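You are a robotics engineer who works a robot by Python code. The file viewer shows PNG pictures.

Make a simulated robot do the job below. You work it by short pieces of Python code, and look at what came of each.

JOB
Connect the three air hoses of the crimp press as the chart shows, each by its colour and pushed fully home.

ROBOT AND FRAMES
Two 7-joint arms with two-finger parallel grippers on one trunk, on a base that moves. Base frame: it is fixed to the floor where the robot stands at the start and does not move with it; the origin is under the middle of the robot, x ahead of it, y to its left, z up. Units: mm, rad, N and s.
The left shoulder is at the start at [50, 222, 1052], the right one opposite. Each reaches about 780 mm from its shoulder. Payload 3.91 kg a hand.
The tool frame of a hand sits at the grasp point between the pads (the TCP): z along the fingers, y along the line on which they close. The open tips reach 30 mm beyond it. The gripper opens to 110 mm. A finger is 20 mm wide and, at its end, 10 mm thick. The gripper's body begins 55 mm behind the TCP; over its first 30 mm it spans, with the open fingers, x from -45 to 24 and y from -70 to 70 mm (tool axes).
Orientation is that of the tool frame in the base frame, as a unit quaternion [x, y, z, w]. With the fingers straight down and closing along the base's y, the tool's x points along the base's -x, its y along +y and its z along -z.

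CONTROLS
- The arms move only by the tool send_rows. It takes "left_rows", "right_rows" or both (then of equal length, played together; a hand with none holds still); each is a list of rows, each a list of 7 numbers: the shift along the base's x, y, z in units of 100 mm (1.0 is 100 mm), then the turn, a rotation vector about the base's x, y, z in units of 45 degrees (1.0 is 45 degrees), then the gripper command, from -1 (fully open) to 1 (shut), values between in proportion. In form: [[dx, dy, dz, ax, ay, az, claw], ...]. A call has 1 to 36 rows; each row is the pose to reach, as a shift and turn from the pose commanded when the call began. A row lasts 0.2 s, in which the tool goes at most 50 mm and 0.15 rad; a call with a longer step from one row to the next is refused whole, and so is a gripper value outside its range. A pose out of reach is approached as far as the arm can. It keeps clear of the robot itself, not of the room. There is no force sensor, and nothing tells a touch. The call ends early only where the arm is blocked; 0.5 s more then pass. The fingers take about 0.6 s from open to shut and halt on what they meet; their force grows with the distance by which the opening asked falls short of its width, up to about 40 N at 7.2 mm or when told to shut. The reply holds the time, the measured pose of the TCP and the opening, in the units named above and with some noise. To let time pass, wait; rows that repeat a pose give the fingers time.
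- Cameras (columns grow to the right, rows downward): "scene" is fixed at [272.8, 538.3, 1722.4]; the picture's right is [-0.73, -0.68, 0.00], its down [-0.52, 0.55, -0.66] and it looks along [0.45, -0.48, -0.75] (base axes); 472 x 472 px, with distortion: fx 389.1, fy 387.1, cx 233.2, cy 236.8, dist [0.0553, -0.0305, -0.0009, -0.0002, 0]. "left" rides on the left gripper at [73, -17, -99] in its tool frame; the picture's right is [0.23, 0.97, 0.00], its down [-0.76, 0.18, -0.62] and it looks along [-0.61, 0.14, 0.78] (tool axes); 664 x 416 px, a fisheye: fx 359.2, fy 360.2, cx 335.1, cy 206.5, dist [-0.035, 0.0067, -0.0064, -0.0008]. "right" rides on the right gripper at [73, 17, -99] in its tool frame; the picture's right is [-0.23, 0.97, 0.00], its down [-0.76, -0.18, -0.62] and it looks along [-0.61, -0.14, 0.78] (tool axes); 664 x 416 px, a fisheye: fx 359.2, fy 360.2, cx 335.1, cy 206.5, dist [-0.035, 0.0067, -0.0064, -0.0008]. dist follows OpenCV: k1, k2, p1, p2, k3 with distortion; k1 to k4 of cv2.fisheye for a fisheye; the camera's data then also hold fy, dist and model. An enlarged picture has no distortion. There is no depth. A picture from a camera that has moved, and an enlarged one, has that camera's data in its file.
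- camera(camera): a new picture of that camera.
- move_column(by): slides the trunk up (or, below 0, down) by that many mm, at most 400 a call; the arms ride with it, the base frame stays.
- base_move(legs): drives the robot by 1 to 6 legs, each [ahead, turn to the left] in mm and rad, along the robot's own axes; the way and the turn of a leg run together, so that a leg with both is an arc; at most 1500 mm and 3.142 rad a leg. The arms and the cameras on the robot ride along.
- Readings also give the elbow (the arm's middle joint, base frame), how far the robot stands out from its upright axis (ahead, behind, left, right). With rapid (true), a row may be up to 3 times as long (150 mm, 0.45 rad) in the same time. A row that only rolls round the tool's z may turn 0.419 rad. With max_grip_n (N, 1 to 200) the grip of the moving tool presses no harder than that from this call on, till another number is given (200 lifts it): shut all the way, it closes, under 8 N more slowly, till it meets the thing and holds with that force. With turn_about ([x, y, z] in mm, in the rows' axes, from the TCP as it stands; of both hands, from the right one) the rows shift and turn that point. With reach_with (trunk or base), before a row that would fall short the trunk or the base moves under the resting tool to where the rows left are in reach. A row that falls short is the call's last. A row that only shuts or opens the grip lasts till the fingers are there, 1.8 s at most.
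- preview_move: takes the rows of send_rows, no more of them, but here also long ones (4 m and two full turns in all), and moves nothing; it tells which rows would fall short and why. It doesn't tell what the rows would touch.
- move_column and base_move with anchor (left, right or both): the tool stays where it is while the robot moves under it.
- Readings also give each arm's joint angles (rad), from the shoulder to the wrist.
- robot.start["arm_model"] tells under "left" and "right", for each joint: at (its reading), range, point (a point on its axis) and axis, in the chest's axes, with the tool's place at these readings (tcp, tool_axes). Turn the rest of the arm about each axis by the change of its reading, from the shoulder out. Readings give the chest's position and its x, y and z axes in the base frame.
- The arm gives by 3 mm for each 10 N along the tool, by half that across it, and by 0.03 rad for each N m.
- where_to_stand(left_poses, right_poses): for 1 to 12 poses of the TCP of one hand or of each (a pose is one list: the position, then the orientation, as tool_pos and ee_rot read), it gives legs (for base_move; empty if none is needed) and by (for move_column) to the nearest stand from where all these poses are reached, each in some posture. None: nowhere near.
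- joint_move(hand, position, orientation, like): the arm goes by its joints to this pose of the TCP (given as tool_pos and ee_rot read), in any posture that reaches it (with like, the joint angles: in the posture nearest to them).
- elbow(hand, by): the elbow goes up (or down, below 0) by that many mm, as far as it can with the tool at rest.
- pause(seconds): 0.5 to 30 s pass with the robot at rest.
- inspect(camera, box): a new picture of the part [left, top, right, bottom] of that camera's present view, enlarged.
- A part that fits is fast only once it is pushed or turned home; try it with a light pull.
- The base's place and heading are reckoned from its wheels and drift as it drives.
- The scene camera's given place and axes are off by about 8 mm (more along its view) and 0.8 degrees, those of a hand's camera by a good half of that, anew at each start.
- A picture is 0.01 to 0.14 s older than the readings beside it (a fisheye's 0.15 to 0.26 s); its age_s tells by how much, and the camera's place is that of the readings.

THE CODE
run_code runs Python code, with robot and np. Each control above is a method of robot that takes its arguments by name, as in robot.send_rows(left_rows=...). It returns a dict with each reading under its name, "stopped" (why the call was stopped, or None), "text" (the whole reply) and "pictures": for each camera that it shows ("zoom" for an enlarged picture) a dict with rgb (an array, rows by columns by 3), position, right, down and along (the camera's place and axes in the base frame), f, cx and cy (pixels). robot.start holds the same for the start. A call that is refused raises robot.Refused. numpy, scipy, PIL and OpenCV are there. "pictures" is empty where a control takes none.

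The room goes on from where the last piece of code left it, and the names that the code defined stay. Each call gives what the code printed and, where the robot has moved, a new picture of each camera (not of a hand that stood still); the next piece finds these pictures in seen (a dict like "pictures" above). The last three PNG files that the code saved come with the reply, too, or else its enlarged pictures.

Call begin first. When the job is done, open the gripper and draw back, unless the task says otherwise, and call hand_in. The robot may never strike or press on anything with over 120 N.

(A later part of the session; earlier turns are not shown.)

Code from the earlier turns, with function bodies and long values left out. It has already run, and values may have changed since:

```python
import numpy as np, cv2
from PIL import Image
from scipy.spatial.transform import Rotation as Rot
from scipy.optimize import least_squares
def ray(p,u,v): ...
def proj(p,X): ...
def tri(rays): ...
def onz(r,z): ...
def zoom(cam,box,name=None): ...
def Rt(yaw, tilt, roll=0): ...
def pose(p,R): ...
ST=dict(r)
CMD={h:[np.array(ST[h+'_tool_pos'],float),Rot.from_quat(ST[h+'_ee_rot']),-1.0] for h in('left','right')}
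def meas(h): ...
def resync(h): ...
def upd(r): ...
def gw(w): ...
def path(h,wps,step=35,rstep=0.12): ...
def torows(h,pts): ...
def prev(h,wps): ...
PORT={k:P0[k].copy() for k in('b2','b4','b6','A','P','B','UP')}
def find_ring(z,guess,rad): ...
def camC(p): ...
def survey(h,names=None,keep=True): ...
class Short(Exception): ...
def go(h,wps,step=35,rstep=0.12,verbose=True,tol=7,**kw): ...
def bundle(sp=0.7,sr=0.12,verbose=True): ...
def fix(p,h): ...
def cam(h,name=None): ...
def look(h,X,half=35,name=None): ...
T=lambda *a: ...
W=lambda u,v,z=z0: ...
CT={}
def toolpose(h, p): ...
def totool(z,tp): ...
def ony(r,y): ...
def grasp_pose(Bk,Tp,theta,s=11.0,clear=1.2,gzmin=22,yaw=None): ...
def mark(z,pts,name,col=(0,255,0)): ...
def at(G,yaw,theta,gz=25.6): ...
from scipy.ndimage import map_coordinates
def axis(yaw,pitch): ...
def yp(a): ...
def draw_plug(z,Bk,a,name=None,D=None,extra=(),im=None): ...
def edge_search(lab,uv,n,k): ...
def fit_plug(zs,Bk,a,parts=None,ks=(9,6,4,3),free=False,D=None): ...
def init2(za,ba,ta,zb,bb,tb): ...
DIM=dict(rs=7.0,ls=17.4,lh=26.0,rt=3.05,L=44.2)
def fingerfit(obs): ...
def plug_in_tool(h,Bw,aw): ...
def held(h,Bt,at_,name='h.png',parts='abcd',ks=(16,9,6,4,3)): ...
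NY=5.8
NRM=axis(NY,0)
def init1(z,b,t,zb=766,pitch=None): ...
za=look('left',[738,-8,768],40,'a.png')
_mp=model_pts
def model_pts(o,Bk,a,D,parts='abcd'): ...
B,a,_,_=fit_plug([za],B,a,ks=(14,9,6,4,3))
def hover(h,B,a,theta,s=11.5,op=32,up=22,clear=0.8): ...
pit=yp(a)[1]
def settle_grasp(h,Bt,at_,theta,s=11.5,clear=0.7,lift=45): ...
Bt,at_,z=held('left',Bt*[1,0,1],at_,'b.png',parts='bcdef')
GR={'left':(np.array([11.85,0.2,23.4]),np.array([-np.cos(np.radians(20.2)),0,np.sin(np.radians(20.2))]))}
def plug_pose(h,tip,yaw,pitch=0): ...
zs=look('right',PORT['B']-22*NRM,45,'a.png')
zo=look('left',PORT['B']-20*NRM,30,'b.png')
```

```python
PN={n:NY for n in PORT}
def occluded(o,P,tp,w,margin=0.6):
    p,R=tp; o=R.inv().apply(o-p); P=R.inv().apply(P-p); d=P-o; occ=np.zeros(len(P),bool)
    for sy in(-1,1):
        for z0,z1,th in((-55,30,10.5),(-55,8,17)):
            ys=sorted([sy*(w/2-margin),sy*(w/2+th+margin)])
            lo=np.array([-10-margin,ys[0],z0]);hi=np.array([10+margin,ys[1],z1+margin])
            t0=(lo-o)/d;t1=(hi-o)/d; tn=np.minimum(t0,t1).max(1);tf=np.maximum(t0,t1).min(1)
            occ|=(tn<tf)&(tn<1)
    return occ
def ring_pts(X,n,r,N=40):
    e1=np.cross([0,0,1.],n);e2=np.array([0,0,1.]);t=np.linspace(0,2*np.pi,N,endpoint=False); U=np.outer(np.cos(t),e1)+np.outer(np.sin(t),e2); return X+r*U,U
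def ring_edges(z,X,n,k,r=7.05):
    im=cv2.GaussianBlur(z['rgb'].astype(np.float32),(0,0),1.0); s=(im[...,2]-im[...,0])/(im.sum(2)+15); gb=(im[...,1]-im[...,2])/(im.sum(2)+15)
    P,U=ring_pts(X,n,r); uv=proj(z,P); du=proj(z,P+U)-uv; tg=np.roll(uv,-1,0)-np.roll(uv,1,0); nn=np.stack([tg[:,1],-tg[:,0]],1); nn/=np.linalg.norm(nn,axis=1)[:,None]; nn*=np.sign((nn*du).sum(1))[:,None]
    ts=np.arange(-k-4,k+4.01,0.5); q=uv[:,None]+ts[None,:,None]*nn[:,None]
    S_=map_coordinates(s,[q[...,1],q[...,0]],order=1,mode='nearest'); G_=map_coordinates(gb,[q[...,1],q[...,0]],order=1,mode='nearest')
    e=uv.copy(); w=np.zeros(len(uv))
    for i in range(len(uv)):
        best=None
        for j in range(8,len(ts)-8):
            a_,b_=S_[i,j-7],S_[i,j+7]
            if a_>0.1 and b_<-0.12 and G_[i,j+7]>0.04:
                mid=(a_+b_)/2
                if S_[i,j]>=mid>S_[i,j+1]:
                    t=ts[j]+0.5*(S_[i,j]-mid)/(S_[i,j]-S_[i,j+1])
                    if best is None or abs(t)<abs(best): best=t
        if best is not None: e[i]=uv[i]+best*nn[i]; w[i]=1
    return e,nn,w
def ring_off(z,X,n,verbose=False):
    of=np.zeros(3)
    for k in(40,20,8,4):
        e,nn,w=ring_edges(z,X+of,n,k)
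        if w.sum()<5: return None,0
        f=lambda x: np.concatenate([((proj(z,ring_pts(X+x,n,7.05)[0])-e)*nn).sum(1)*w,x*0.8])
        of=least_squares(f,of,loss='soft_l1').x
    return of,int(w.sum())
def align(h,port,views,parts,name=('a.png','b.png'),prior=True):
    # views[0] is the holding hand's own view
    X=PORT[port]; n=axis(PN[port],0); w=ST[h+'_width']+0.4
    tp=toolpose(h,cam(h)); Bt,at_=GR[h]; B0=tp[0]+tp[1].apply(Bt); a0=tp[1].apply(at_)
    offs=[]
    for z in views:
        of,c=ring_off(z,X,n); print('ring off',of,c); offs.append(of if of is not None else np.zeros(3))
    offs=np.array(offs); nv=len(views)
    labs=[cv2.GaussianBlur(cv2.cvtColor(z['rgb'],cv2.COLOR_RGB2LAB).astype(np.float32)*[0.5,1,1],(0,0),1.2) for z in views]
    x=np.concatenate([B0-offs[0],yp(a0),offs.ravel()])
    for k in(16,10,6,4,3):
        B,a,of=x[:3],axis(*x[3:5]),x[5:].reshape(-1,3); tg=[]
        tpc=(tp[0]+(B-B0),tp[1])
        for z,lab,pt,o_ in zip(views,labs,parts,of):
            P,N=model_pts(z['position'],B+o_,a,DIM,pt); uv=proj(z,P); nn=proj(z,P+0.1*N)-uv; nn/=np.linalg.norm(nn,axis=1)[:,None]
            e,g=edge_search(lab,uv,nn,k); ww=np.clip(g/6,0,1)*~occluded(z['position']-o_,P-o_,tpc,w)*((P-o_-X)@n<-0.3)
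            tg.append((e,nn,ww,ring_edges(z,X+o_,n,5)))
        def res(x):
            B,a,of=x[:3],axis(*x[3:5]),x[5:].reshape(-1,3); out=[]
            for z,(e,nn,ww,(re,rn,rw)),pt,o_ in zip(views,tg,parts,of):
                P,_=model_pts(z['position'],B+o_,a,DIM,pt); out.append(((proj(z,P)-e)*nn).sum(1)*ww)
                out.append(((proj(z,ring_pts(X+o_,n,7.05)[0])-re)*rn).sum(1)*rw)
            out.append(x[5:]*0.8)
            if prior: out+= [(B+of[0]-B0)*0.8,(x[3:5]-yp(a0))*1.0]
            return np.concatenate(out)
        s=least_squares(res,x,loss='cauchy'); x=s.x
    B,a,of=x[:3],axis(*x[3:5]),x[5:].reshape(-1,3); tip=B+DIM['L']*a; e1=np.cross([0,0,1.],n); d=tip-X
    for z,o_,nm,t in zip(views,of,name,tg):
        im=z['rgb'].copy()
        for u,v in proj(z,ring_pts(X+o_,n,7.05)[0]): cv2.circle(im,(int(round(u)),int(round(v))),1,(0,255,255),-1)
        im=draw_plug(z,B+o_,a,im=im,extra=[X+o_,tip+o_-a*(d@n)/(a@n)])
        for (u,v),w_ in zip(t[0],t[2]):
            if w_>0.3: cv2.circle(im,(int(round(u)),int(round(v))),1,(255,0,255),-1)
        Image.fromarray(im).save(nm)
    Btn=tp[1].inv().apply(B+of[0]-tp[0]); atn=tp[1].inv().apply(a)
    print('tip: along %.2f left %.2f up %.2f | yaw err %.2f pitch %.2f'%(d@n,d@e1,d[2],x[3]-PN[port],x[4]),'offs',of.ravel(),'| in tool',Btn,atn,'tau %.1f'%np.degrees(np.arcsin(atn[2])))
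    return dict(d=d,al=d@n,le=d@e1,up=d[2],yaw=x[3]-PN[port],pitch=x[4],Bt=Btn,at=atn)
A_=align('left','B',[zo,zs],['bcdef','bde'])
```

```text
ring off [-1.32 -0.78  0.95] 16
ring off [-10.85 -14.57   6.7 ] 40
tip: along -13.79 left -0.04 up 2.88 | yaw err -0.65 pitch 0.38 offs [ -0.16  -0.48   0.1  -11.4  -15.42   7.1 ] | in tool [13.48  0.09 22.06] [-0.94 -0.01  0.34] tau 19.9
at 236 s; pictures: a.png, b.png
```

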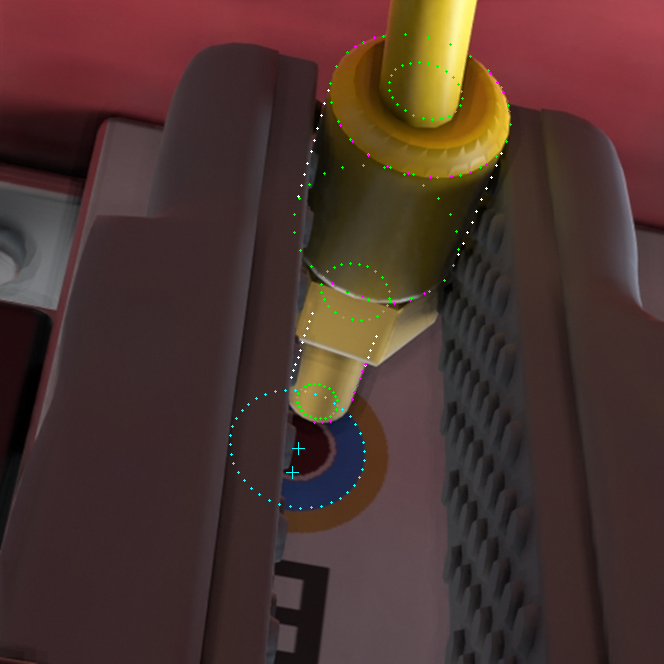

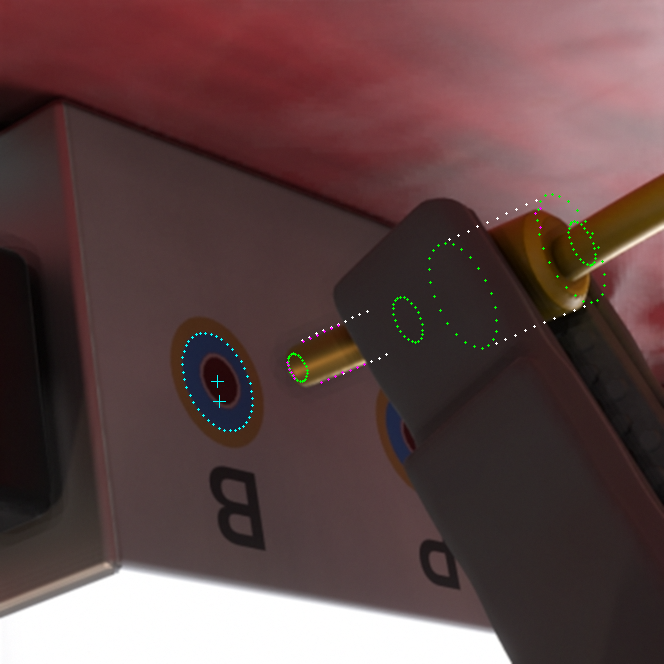

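```python
def ring_radius(z,X,n):
    x=np.array([0,0,0,7.3])
    for k in(30,15,6,4):
        e,nn,w=ring_edges(z,X+x[:3],n,k,x[3])
        s=least_squares(lambda x: np.concatenate([((proj(z,ring_pts(X+x[:3],n,x[3])[0])-e)*nn).sum(1)*w,x[:3]*0.5]),x,loss='soft_l1'); x=s.x
    return x,w.sum(),np.abs(s.fun[:40]).mean()
print(ring_radius(zs,PORT['B'],NRM)); 
zz=look('left',PORT['A'],20); print(ring_radius(zz,PORT['A'],NRM))
zz=look('right',PORT['UP'],16); 
for y in(0,3,5.8,9,12): print(y,ring_radius(zz,PORT['UP'],axis(y,0)))
```

```text
(array([-0.99,  0.54, -0.13,  7.56]), np.float64(40.0), np.float64(0.09666070045571))
(array([ 0.39, -0.82, -0.44,  7.49]), np.float64(40.0), np.float64(0.4227350996749177))
0 (array([0.05, 0.43, 0.83, 7.61]), np.float64(40.0), np.float64(0.46637051995850953))
3 (array([0.05, 0.41, 0.83, 7.62]), np.float64(40.0), np.float64(0.3743229678139456))
5.8 (array([0.05, 0.4 , 0.82, 7.64]), np.float64(40.0), np.float64(0.2798415248496383))
9 (array([0.05, 0.38, 0.82, 7.68]), np.float64(40.0), np.float64(0.3963997647447742))
12 (array([0.04, 0.36, 0.82, 7.73]), np.float64(40.0), np.float64(0.7834366340006781))
at 236 s; pictures: 406_zoom.png, 408_zoom.png
```

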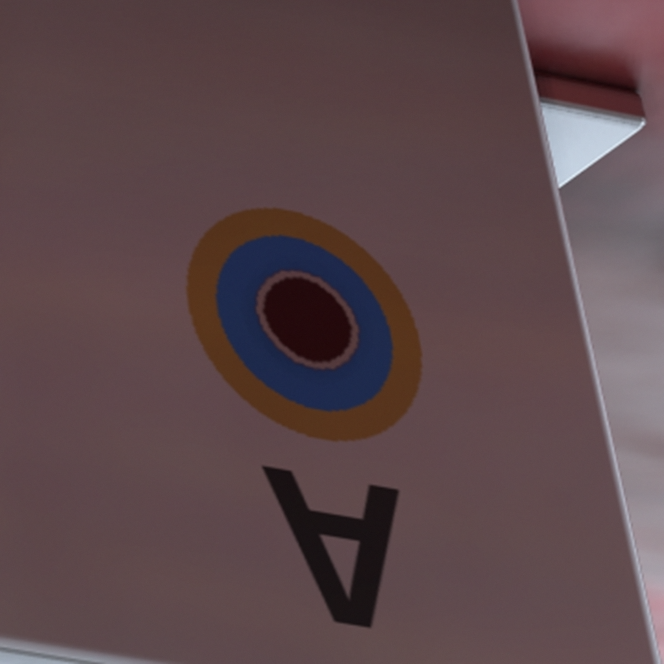

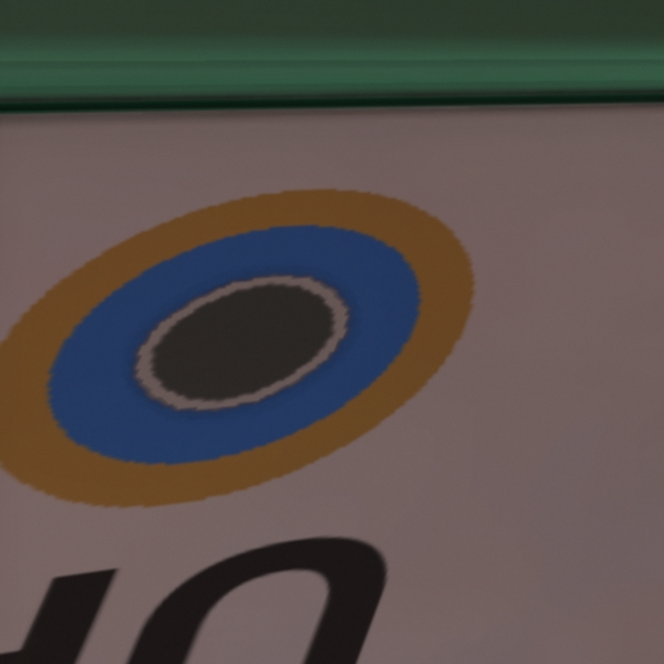

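```python
RR=7.53
def ring_off(z,X,n):
    of=np.zeros(3)
    for k in(40,20,8,4):
        e,nn,w=ring_edges(z,X+of,n,k,RR)
        if w.sum()<5: return None,0
        f=lambda x: np.concatenate([((proj(z,ring_pts(X+x,n,RR)[0])-e)*nn).sum(1)*w,x*1.5])
        of=least_squares(lambda x:f(x),of).x
    return of,int(w.sum())
def rob(r,c=1.0): return np.sign(r)*c*np.sqrt(np.log1p((r/c)**2))
def align(h,port,views,parts,name=('a.png','b.png'),pw=0.8):
    X=PORT[port]; n=axis(PN[port],0); w=ST[h+'_width']+0.4
    tp=toolpose(h,cam(h)); Bt,at_=GR[h]; B0=tp[0]+tp[1].apply(Bt); a0=tp[1].apply(at_)
    offs=[];cs=[]
    for z in views:
        of,c=ring_off(z,X,n); cs.append(c); offs.append(of if of is not None else np.zeros(3))
    offs=np.array(offs); nv=len(views)
    labs=[cv2.GaussianBlur(cv2.cvtColor(z['rgb'],cv2.COLOR_RGB2LAB).astype(np.float32)*[0.5,1,1],(0,0),1.2) for z in views]
    x=np.concatenate([B0-offs[0],yp(a0),offs.ravel()])
    for k in(12,8,6,4,3):
        B,a,of=x[:3],axis(*x[3:5]),x[5:].reshape(-1,3); tg=[]
        tpc=(tp[0]+(B-B0),tp[1])
        for z,lab,pt,o_ in zip(views,labs,parts,of):
            P,N=model_pts(z['position'],B+o_,a,DIM,pt); uv=proj(z,P); nn=proj(z,P+0.1*N)-uv; nn/=np.linalg.norm(nn,axis=1)[:,None]
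            e,g=edge_search(lab,uv,nn,k); ww=np.clip(g/6,0,1)*~occluded(z['position']-o_,P-o_,tpc,w)*((P-o_-X)@n<-0.3)
            tg.append((e,nn,ww,ring_edges(z,X+o_,n,5,RR)))
        def res(x):
            B,a,of=x[:3],axis(*x[3:5]),x[5:].reshape(-1,3); out=[]
            for z,(e,nn,ww,(re,rn,rw)),pt,o_ in zip(views,tg,parts,of):
                P,_=model_pts(z['position'],B+o_,a,DIM,pt); out.append(rob(((proj(z,P)-e)*nn).sum(1)*ww,max(1,k/4)))
                out.append(rob(((proj(z,ring_pts(X+o_,n,RR)[0])-re)*rn).sum(1)*rw))
            out.append(x[5:]*1.0)
            out+= [(B+of[0]-B0)*pw,(x[3:5]-yp(a0))*pw]
            return np.concatenate(out)
        s=least_squares(res,x); x=s.x
    B,a,of=x[:3],axis(*x[3:5]),x[5:].reshape(-1,3); tip=B+DIM['L']*a; e1=np.cross([0,0,1.],n); d=tip-X
    for z,o_,nm,t in zip(views,of,name,tg):
        im=z['rgb'].copy()
        for u,v in proj(z,ring_pts(X+o_,n,RR)[0]): cv2.circle(im,(int(round(u)),int(round(v))),1,(0,255,255),-1)
        im=draw_plug(z,B+o_,a,im=im,extra=[tip+o_-a*(d@n)/(a@n)])
        for (u,v),w_ in zip(t[0],t[2]):
            if w_>0.3: cv2.circle(im,(int(round(u)),int(round(v))),1,(255,0,255),-1)
        Image.fromarray(im).save(nm)
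    Btn=tp[1].inv().apply(B+of[0]-tp[0]); atn=tp[1].inv().apply(a)
    print('tip: along %.2f left %.2f up %.2f | yaw err %.2f pitch %.2f'%(d@n,d@e1,d[2],x[3]-PN[port],x[4]),'ring n',cs,'offs',of.ravel(),'| in tool',Btn,atn,'tau %.1f'%np.degrees(np.arcsin(atn[2])))
    return dict(d=d,al=d@n,le=d@e1,up=d[2],yaw=x[3]-PN[port],pitch=x[4],Bt=Btn,at=atn)
A_=align('left','B',[zo],['bcdef'])
A_=align('left','B',[zo,zs],['bcdef','bde'])
```

```text
tip: along -13.75 left 0.47 up 2.87 | yaw err -0.68 pitch 0.38 ring n [16] offs [ 0.05 -0.97 -0.06] | in tool [13.36  0.12 22.3 ] [-0.94 -0.01  0.34] tau 19.9
tip: along -14.18 left 0.45 up 3.02 | yaw err -0.62 pitch 0.27 ring n [16, 40] offs [ 0.48 -0.86 -0.3  -1.35 -0.01  0.1 ] | in tool [13.36  0.11 22.31] [-0.94 -0.01  0.34] tau 20.0
at 236 s; pictures: a.png, b.png
```

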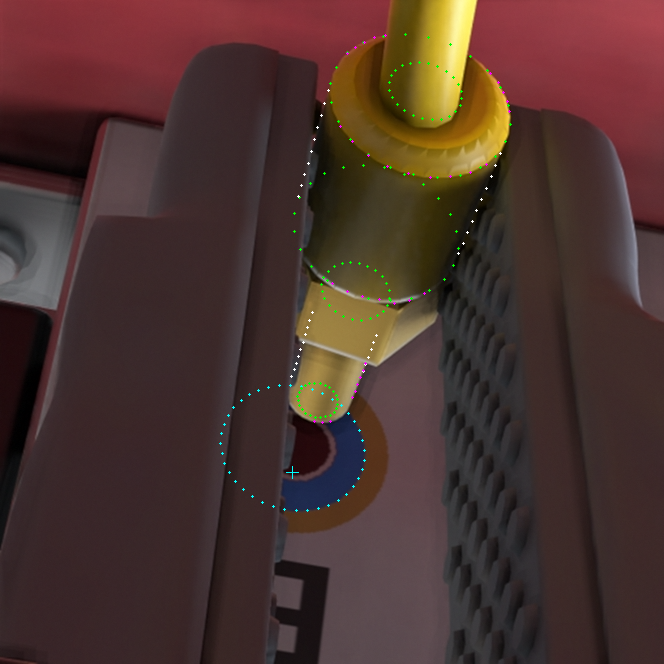

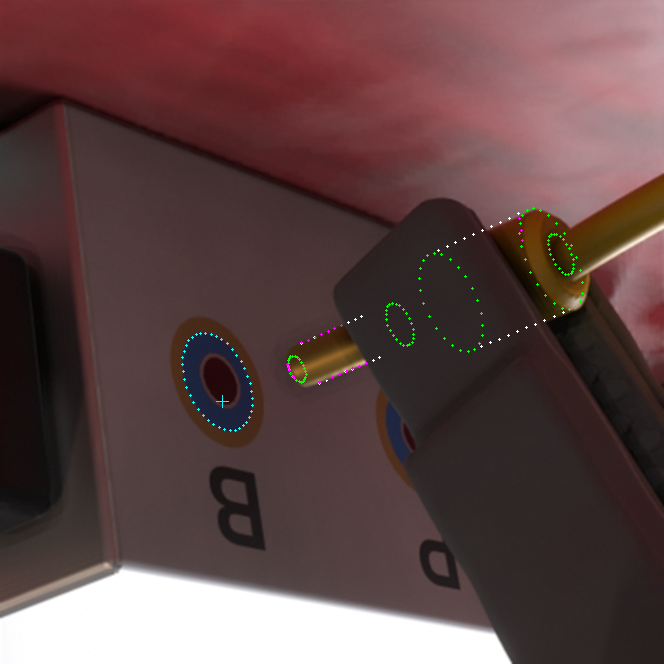

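```python
GR['left']=(A_['Bt'],A_['at'])
def nudge(h,port,A_,al,gain=1.0,rot=True):
    n=axis(PN[port],0); e1=np.cross([0,0,1.],n); p,R,_=CMD[h]; Bt,at_=GR[h]; tipt=Bt+DIM['L']*at_
    tip=p+R.apply(tipt)+(al-A_['al'])*n-gain*(A_['le']*e1+np.array([0,0,A_['up']]))
    R2=(Rot.from_euler('z',-A_['yaw'],degrees=True)*Rot.from_rotvec(np.radians(A_['pitch'])*e1)*R) if rot else R
    go(h,[(tip-R2.apply(tipt),R2)],step=4); robot.pause(seconds=0.6)
def check(h,port,side=None,parts=('bcdef','bde'),**kw):
    n=axis(PN[port],0); vs=[look(h,PORT[port]-16*n,30)]
    if side: vs.append(look(side,PORT[port]-16*n,38))
    return align(h,port,vs,parts[:len(vs)],**kw)
nudge('left','B',A_,-6); A_=check('left','B','right')
nudge('left','B',A_,-2.5,rot=False); A_=check('left','B','right')
```

```text
left at [747.1  51.6 823.4] err [ 0.56 -0.91  0.83] rot [-0.01 -0.38 -0.26] w 13.6 elbow [518.1, 272.1, 1077.6] q [1.665, 0.079, -1.937, 1.14, 1.466, -1.15, 1.237]
tip: along -6.23 left -0.80 up -0.29 | yaw err -0.25 pitch 0.51 ring n [18, 38] offs [-0.6  -1.63 -0.56 -1.76 -0.8   0.36] | in tool [13.36  0.11 22.33] [-0.94 -0.01  0.34] tau 19.8
left at [749.5  55.2 823.4] err [-0.66  1.52  0.54] rot [ 0.01 -0.37 -0.37] w 13.6 elbow [516.0, 268.3, 1075.3] q [1.66, 0.075, -1.934, 1.121, 1.468, -1.15, 1.22]
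tip: along -2.16 left 0.36 up -0.22 | yaw err -0.28 pitch 0.50 ring n [17, 33] offs [ 0.54 -1.07  0.54 -1.6  -0.63  0.21] | in tool [13.42  0.1  22.27] [-0.94 -0.01  0.34] tau 19.8
at 239 s; pictures: scene, left, a.png, b.png
```

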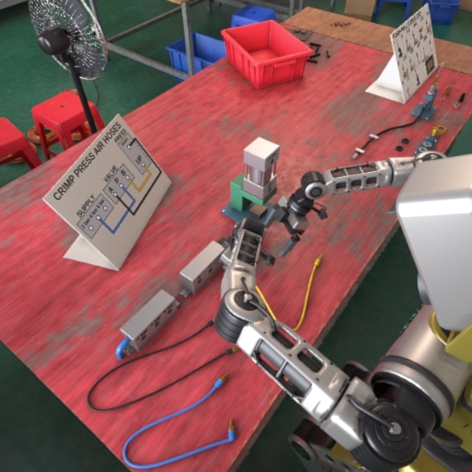

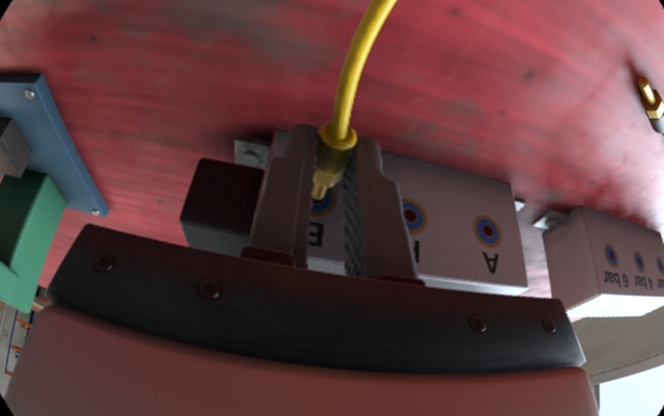

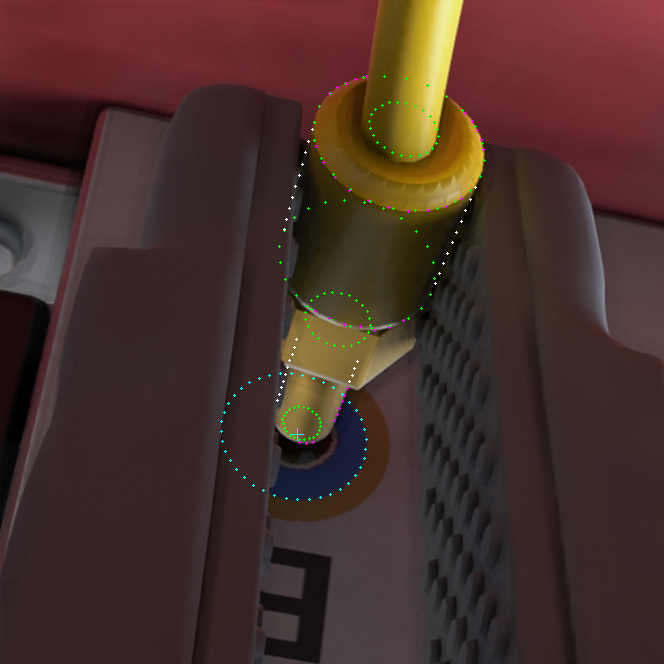

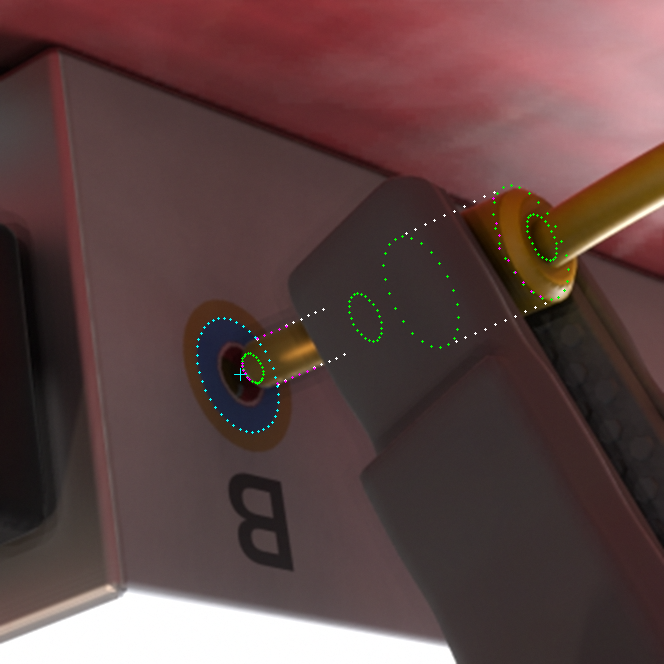

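```python
nudge('left','B',A_,6,gain=0.7,rot=False); A_=check('left','B','right')
```

```text
left at [756.3  54.2 824.2] err [-2.01 -0.05  1.19] rot [-0.03  0.44  0.21] w 13.6 elbow [513.5, 265.7, 1075.8] q [1.648, 0.056, -1.92, 1.054, 1.487, -1.161, 1.175]
tip: along 4.39 left 0.21 up -0.04 | yaw err 0.42 pitch -0.98 ring n [15, 29] offs [ 0.49 -2.04 -0.83 -1.19  0.1  -0.1 ] | in tool [13.43  0.08 22.15] [-0.94 -0.    0.35] tau 20.7
at 240 s; pictures: scene, left, a.png, b.png
```

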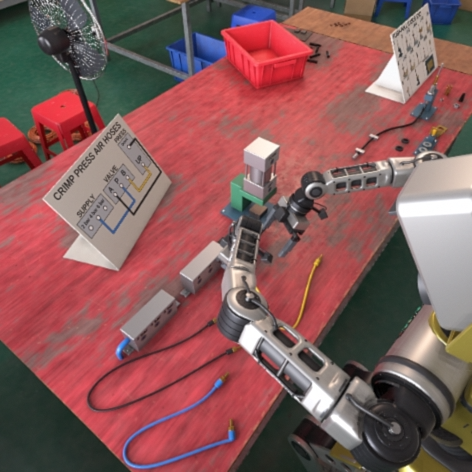

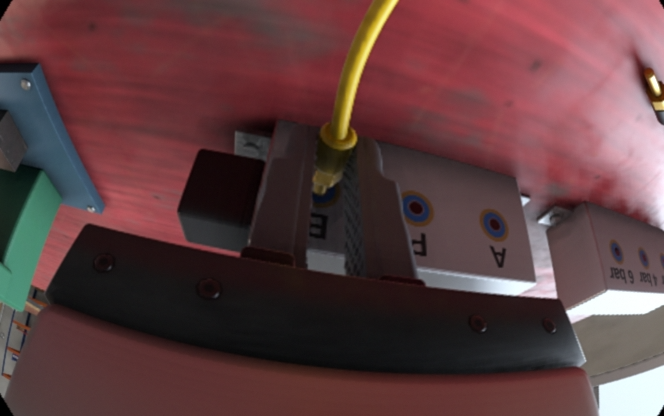

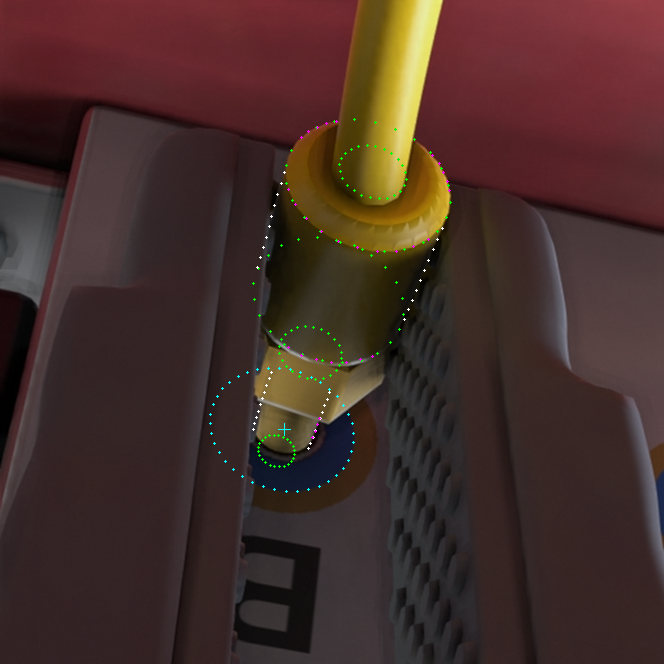

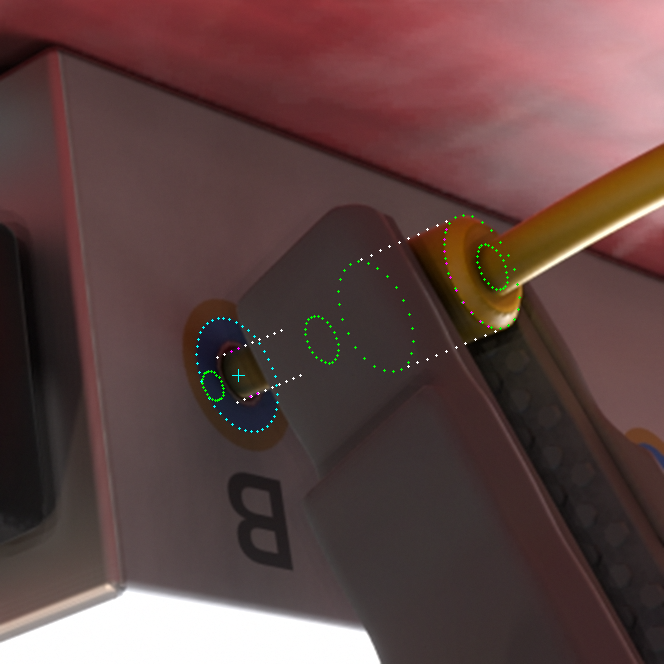

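```python
def push(h,port,d,step=3):
    go(h,[(CMD[h][0]+d*axis(PN[port],0),None)],step=step,tol=12); robot.pause(seconds=0.6)
c=6
for d in(5,5,4):
    push('left','B',d); c+=d; print('cmd',c); A_=check('left','B','right')
    if c-A_['al']>6: break
```

```text
left at [762.8  55.2 823.9] err [-0.48  0.44  0.89] rot [-0.01  0.44  0.1 ] w 13.6 elbow [516.2, 261.9, 1070.3] q [1.641, 0.045, -1.915, 1.019, 1.494, -1.164, 1.152]
cmd 11
tip: along 8.67 left 1.48 up 0.64 | yaw err 2.30 pitch -0.39 ring n [14, 17] offs [ 2.01 -0.72 -0.77 -1.22  0.04 -0.06] | in tool [13.57 -0.08 21.92] [-0.94  0.03  0.34] tau 20.0
left at [765.7  54.8 824.3] err [-2.56 -0.46  1.29] rot [0.1  0.56 0.12] w 13.6 elbow [519.5, 257.6, 1066.7] q [1.634, 0.035, -1.911, 0.991, 1.499, -1.168, 1.131]
cmd 16
tip: along 11.28 left 1.09 up 0.61 | yaw err 1.85 pitch -0.61 ring n [13, 5] offs [ 0.64 -1.38 -0.1  -0.95  0.48 -0.17] | in tool [13.53  0.   21.98] [-0.94  0.02  0.34] tau 20.0
left at [766.9  54.1 824.7] err [-5.34 -1.57  1.69] rot [0.19 0.92 0.14] w 13.6 elbow [515.1, 255.2, 1068.5] q [1.628, 0.028, -1.908, 0.97, 1.504, -1.175, 1.117]
cmd 20
tip: along 12.27 left 1.10 up 0.67 | yaw err 1.98 pitch -0.92 ring n [13, 0] offs [ 0.95 -1.38  0.23 -0.82  0.32 -0.3 ] | in tool [13.48 -0.03 22.13] [-0.94  0.02  0.34] tau 20.0
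at 245 s; pictures: scene, left, a.png, b.png
```

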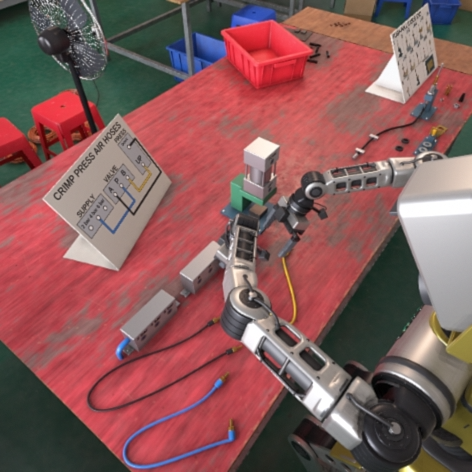

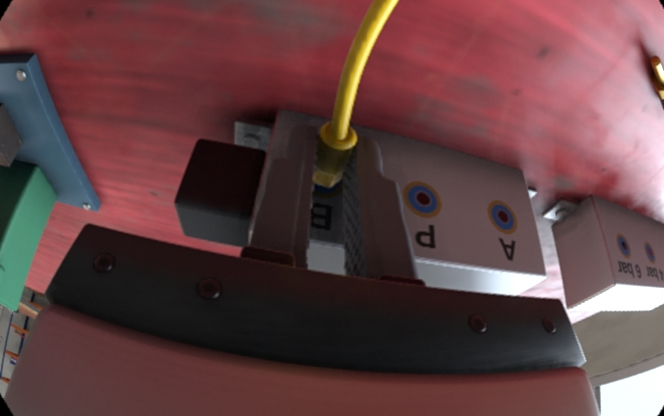

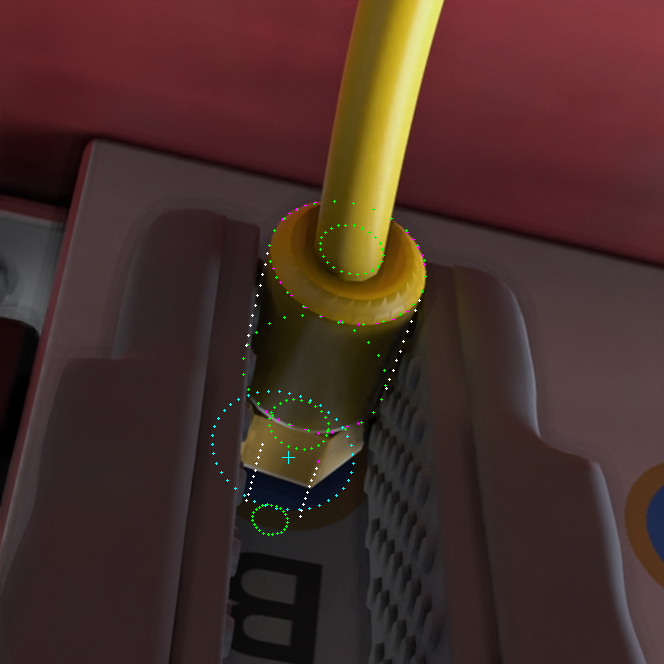

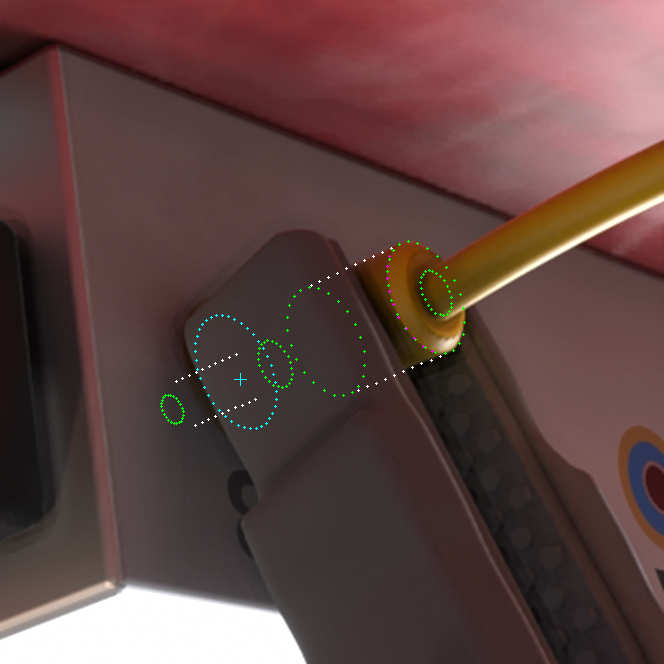

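```python
def level(h,port,dp):
    n=axis(PN[port],0); e1=np.cross([0,0,1.],n); p,R,_=CMD[h]; Bt,at_=GR[h]; piv=Bt+32*at_
    R2=Rot.from_rotvec(-np.radians(dp)*e1)*R
    go(h,[(p+R.apply(piv)-R2.apply(piv),R2)],tol=14,verbose=False)
def push(h,port,d,step=3):
    go(h,[(CMD[h][0]+d*axis(PN[port],0),None)],step=step,tol=16); robot.pause(seconds=0.6)
level('left','B',1.0)
for d in(2,2,2,2,2):
    push('left','B',d); c+=d; print('cmd',c); A_=check('left','B','right')
    if c-A_['al']>11.5 or A_['al']>17.3: break
```

```text
left at [768.8  54.8 823.9] err [-4.99 -1.03  1.36] rot [0.16 0.75 0.14] w 13.6 elbow [514.9, 254.4, 1067.7] q [1.63, 0.031, -1.911, 0.979, 1.489, -1.161, 1.129]
cmd 22
tip: along 16.90 left -0.15 up -0.80 | yaw err -0.19 pitch -0.28 ring n [12, 0] offs [ 0.33 -2.81 -0.29  0.46 -0.22  0.24] | in tool [13.43  0.09 22.18] [-0.94 -0.01  0.35] tau 20.6
left at [769.7  55.4 823.2] err [-6.08 -0.63  0.66] rot [0.05 1.08 0.01] w 13.6 elbow [513.6, 254.7, 1064.2] q [1.625, 0.026, -1.909, 0.963, 1.491, -1.161, 1.117]
cmd 24
tip: along 18.68 left 0.57 up -1.13 | yaw err 0.63 pitch -0.41 ring n [9, 0] offs [-0.15 -0.38 -0.25  0.22 -0.03  0.27] | in tool [13.42  0.06 22.25] [-0.94  0.    0.35] tau 20.4
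at 248 s; pictures: scene, left, a.png, b.png
```

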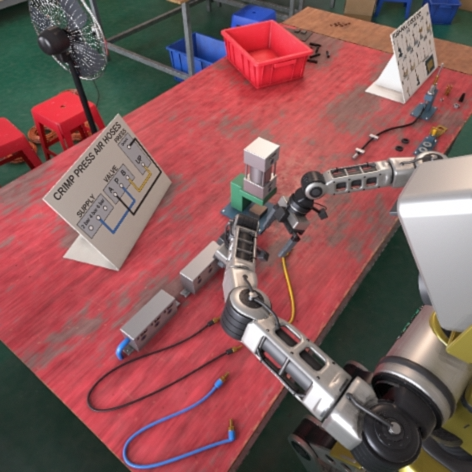

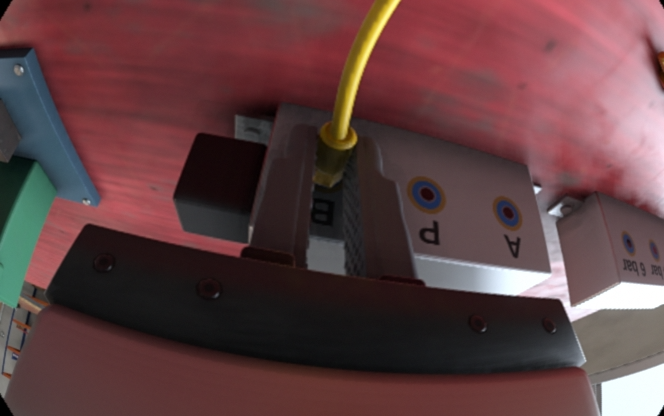

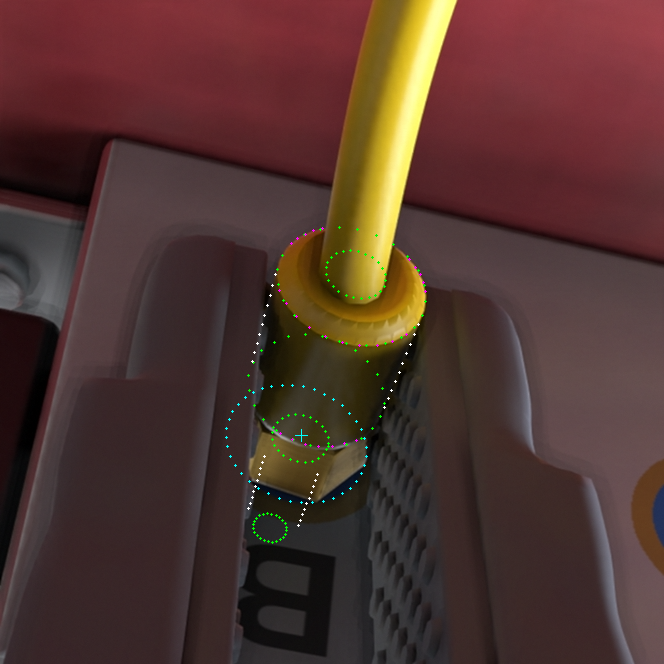

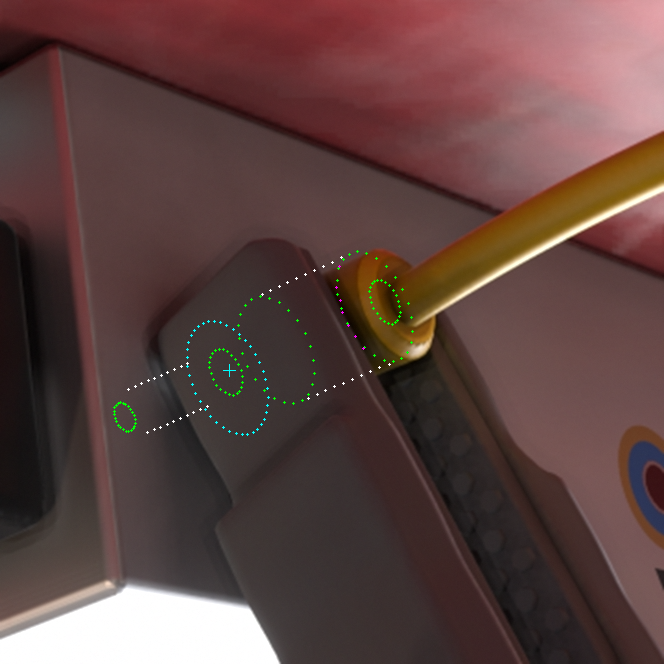

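```python
def depth(hv,port,ref,holder=None,name='b.png',half=45,lo=6,hi=22):
    X=PORT[port]; n=axis(PN[port],0); e1=np.cross([0,0,1.],n); ez=np.array([0,0,1.])
    of=np.zeros(3); c=0
    if ref:
        zr_=look(hv,PORT[ref],18); of,c=ring_off(zr_,PORT[ref],axis(PN[ref],0)); of=np.zeros(3) if of is None else of
    z=look(hv,X-14*n,half)
    lab=cv2.GaussianBlur(cv2.cvtColor(z['rgb'],cv2.COLOR_RGB2LAB).astype(np.float32)*[0.5,1,1],(0,0),1.2)
    tp=toolpose(holder,cam(holder)) if holder else None
    def sc(x):
        B=X+of+(x[0]-DIM['L'])*n+x[1]*e1+x[2]*ez
        P,U=ring_pts(B+1.5*n,n,DIM['rs'],48); uv=proj(z,P); tg=np.roll(uv,-1,0)-np.roll(uv,1,0); nn=np.stack([tg[:,1],-tg[:,0]],1); nn/=np.linalg.norm(nn,axis=1)[:,None]
        f=lambda q: np.stack([map_coordinates(lab[...,k],[q[:,1],q[:,0]],order=1,mode='nearest') for k in range(3)],-1)
        return np.sqrt(np.linalg.norm(f(uv+1.5*nn)-f(uv-1.5*nn),axis=1)).mean()
    cand=[(sc([d,u,v])-0.1*(u*u+v*v),d,u,v) for d in np.arange(lo,hi,0.2) for u in(-0.5,0,0.5) for v in np.arange(-1,1.01,0.25)]
    s,d,u,v=max(cand); print(hv,'depth %.1f left %.2f up %.2f score %.2f'%(d,u,v,s),'ref off',of,c)
    draw_plug(z,X+of+(d-DIM['L'])*n+u*e1+v*ez,n,name); return d
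def tipdepth(h,port,refs):
    n=axis(PN[port],0); e1=np.cross([0,0,1.],n); tp=toolpose(h,cam(h)); Bt,at_=GR[h]; tip=tp[0]+tp[1].apply(Bt+DIM['L']*at_); out=[]
    for ref in refs:
        of,c=ring_off(look(h,PORT[ref],18),PORT[ref],n)
        if of is not None: d=tip-of-PORT[port]; out.append([d@n,d@e1,d[2]]); print(ref,c,np.array(out[-1]))
    return np.mean(out,0)
depth('right','B','P'); tipdepth('left','B',['P','A']); depth('left','B','P',name='a.png',half=30)
```

```text
right depth 15.8 left 0.00 up 0.25 score 4.15 ref off [0. 0. 0.] 0
P 40 [17.81  0.25 -0.12]
A 40 [17.19 -0.23  0.39]
left depth 17.6 left 0.00 up 0.00 score 4.74 ref off [ 0.81 -0.23 -0.99] 40
at 248 s; pictures: b.png, a.png
```

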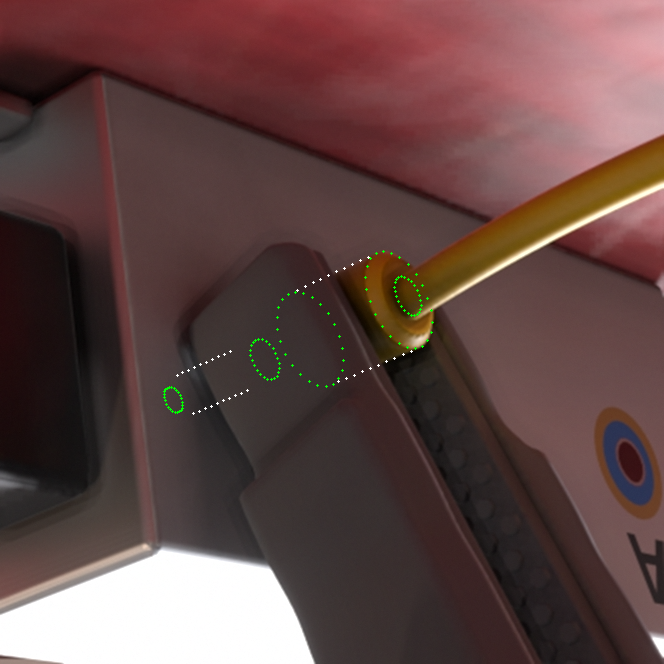

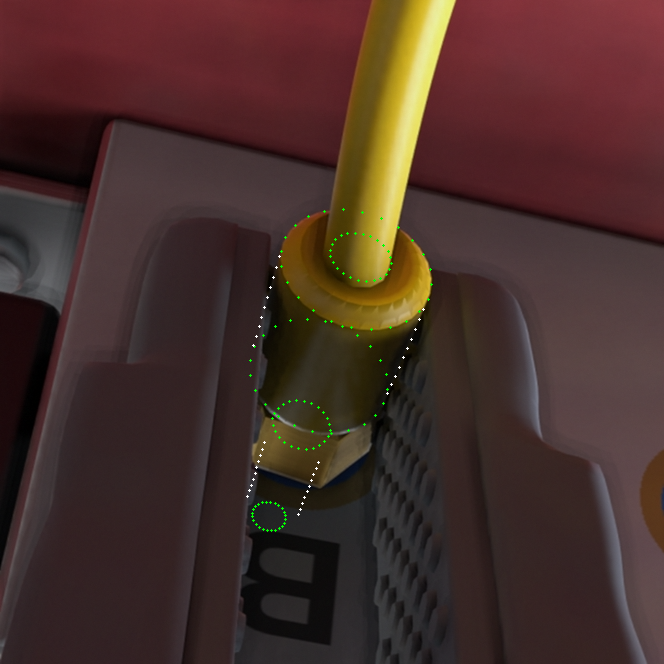

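```python
for d in(1.5,1.5):
    push('left','B',d); c+=d; print('cmd',c); depth('right','B',None,lo=13)
tipdepth('left','B',['P','A'])
push('left','B',-(c-17.5)); c=17.5; print('neutral'); depth('right','B',None,lo=10)
push('left','B',-3.5); c-=3.5; print('pull'); depth('right','B',None,lo=10)
push('left','B',3.5); c+=3.5; depth('right','B',None,lo=10)
```

```text
left at [769.7  55.3 823.3] err [-7.57 -0.88  0.76] rot [0.16 1.09 0.03] w 13.6 elbow [518.6, 254.1, 1065.9] q [1.623, 0.023, -1.908, 0.955, 1.494, -1.164, 1.112]
cmd 25.5
right depth 15.8 left 0.00 up 0.50 score 4.03 ref off [0. 0. 0.] 0
left at [769.8  55.3 823.3] err [-8.96 -1.03  0.76] rot [0.15 1.22 0.03] w 13.6 elbow [518.6, 254.1, 1065.9] q [1.623, 0.023, -1.908, 0.953, 1.494, -1.166, 1.11]
cmd 27.0
right depth 15.8 left 0.00 up 0.50 score 4.17 ref off [0. 0. 0.] 0
P 40 [17.72  0.14 -0.1 ]
A 40 [17.05 -0.42  0.39]
left at [769.4  55.5 822.8] err [0.09 0.13 0.26] rot [-0.13  0.26 -0.03] w 13.6 elbow [518.3, 258.3, 1070.6] q [1.651, 0.035, -1.946, 0.998, 1.508, -1.133, 1.141]
neutral
right depth 16.4 left -0.50 up -1.00 score 2.23 ref off [0. 0. 0.] 0
left at [769.   55.6 823.1] err [3.17 0.58 0.56] rot [-0.21 -0.33 -0.05] w 13.6 elbow [518.5, 259.2, 1075.2] q [1.655, 0.04, -1.95, 1.016, 1.497, -1.126, 1.157]
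pull
right depth 16.4 left -0.50 up -1.00 score 2.13 ref off [0. 0. 0.] 0
left at [769.1  55.5 823.2] err [-0.21  0.13  0.66] rot [-0.11 -0.19 -0.03] w 13.6 elbow [516.6, 255.9, 1076.3] q [1.651, 0.035, -1.946, 1.004, 1.501, -1.131, 1.15]
right depth 16.6 left -0.50 up -1.00 score 2.16 ref off [0. 0. 0.] 0
at 254 s; pictures: scene, b.png
```

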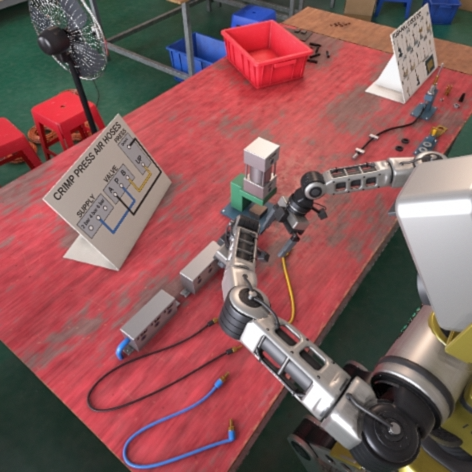

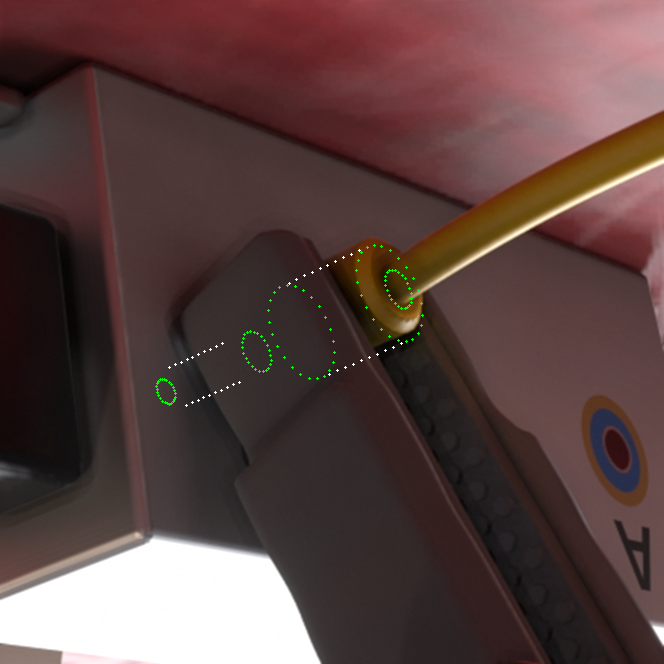

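```python
def release(h,port,op=26,back=8,up=45):
    n=axis(PN[port],0)
    go(h,[(None,None,gw(18)),(None,None,gw(op)),(None,None,gw(op))],verbose=False); robot.pause(seconds=0.5)
    p,R,_=CMD[h]; go(h,[(p-2*n,None),(p-back*n+[0,0,15],None),(p-(back+12)*n+[0,0,up],None)],step=10)
release('left','B')
go('left',[(CMD['left'][0]+[-30,120,50],None,gw(110))])
go('right',[(np.array([740,-50,850.]),Rt(78,28))],step=20); robot.pause(seconds=0.7)
z=look('right',PORT['B']-10*NRM,28,'a.png'); depth('right','B','A',half=28,lo=13)
```

```text
left at [748.   55.1 866.9] err [-1.41  1.75 -0.64] rot [-0.11 -0.19 -0.03] w 25.7 elbow [513.1, 275.7, 1101.0] q [1.745, 0.094, -1.901, 1.157, 1.511, -1.213, 1.216]
left at [719.1 175.2 918. ] err [-0.31  1.85  0.46] rot [ 0.01 -0.32 -0.01] w 109.9 elbow [478.2, 393.5, 1139.3] q [1.894, 0.504, -1.909, 1.559, 1.513, -1.243, 1.18]
right at [740.5 -49.7 849.4] err [ 0.5  0.3 -0.6] rot [-0.19  0.09  0.31] w 109.7 elbow [487.5, -302.0, 1050.8] q [1.552, 0.497, -1.682, 1.19, 1.936, -1.086, -0.777]
right depth 16.8 left -0.50 up -0.25 score 2.93 ref off [-0.38  0.41  0.48] 36
at 260 s; pictures: scene, right, left, a.png, b.png
```

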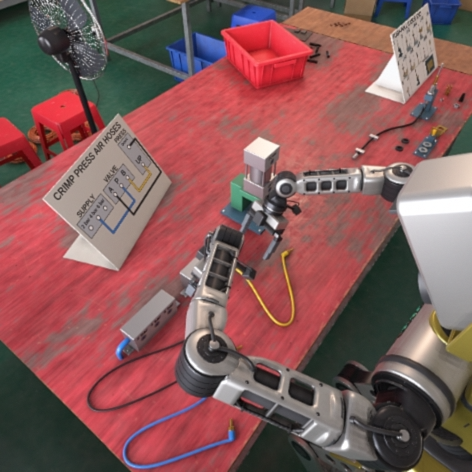

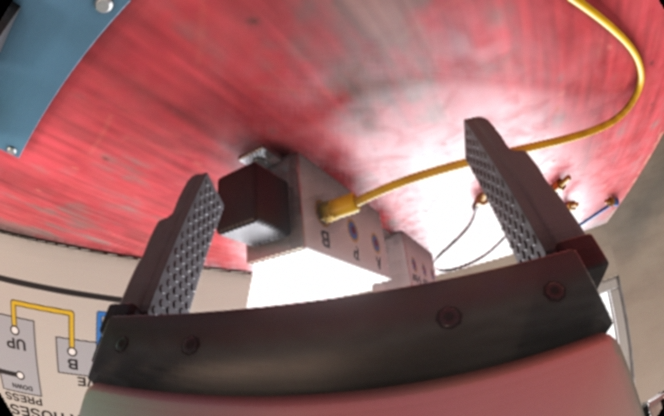

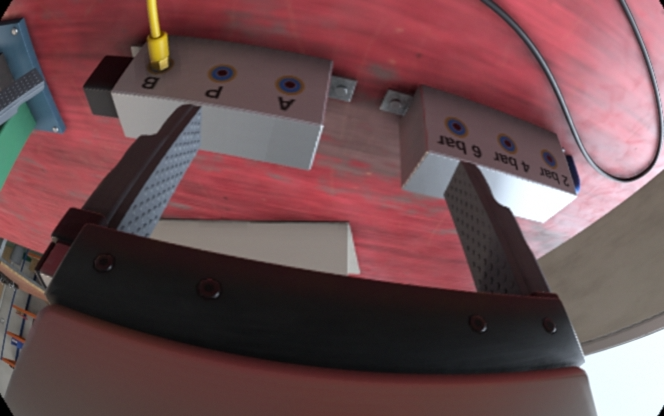

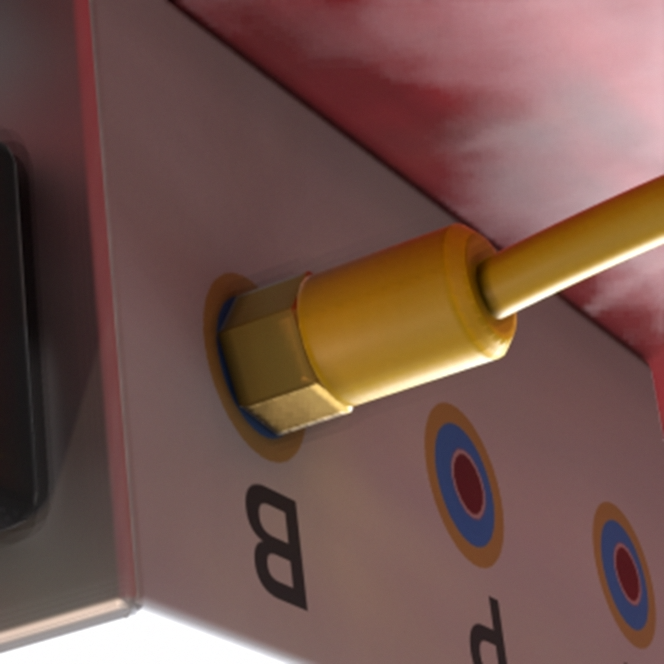

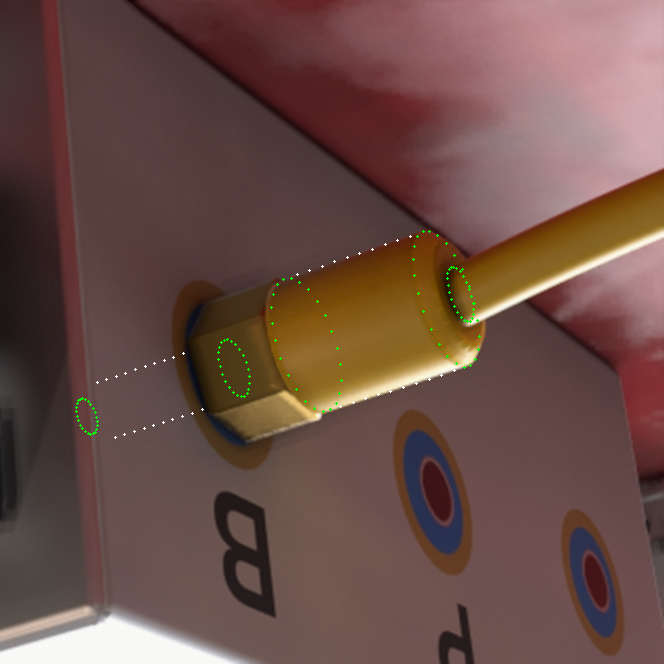

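```python
go('right',[(np.array([680,-130,900.]),Rt(50,20)),at([600,-200,880],-10,5)],step=25)
def campose(h,C,yaw,tilt):
    R=Rt(yaw,tilt); return np.array(C,float)-R.apply(CT[h][0]),R
E1=np.cross([0,0,1.],NRM)
W1=[campose('left',PORT['B']+215*E1-6*NRM+[0,0,140],-84,25)]; print(W1[0][0])
prev('left',W1)
go('left',[(np.array([740,175,930.]),Rt(-50,22))]+W1,step=20); robot.pause(seconds=0.7)
z=look('left',PORT['B']-10*NRM,25,'a.png'); print((z['position']-PORT['B'])@NRM, z['f']/((PORT['B']-z['position'])@z['along']))
```

```text
right at [ 598.1 -199.1  905.1] err [ 0.3   0.51 -0.4 ] rot [-0.04 -0.18  0.12] w 109.7 elbow [390.0, -409.0, 1127.5] q [1.998, 0.958, -1.979, 1.936, 1.696, -1.398, 1.1]
[790.77 165.56 882.08]
every row is in reach
left at [791.5 166.3 883.2] err [0.73 0.74 1.12] rot [ 0.13  0.14 -0.13] w 109.9 elbow [509.0, 336.1, 1057.2] q [1.578, 0.3, -1.581, 0.686, 1.972, -1.374, -1.124]
-5.38556919626582 9.739165093710914
at 268 s; pictures: scene, right, left, a.png
```

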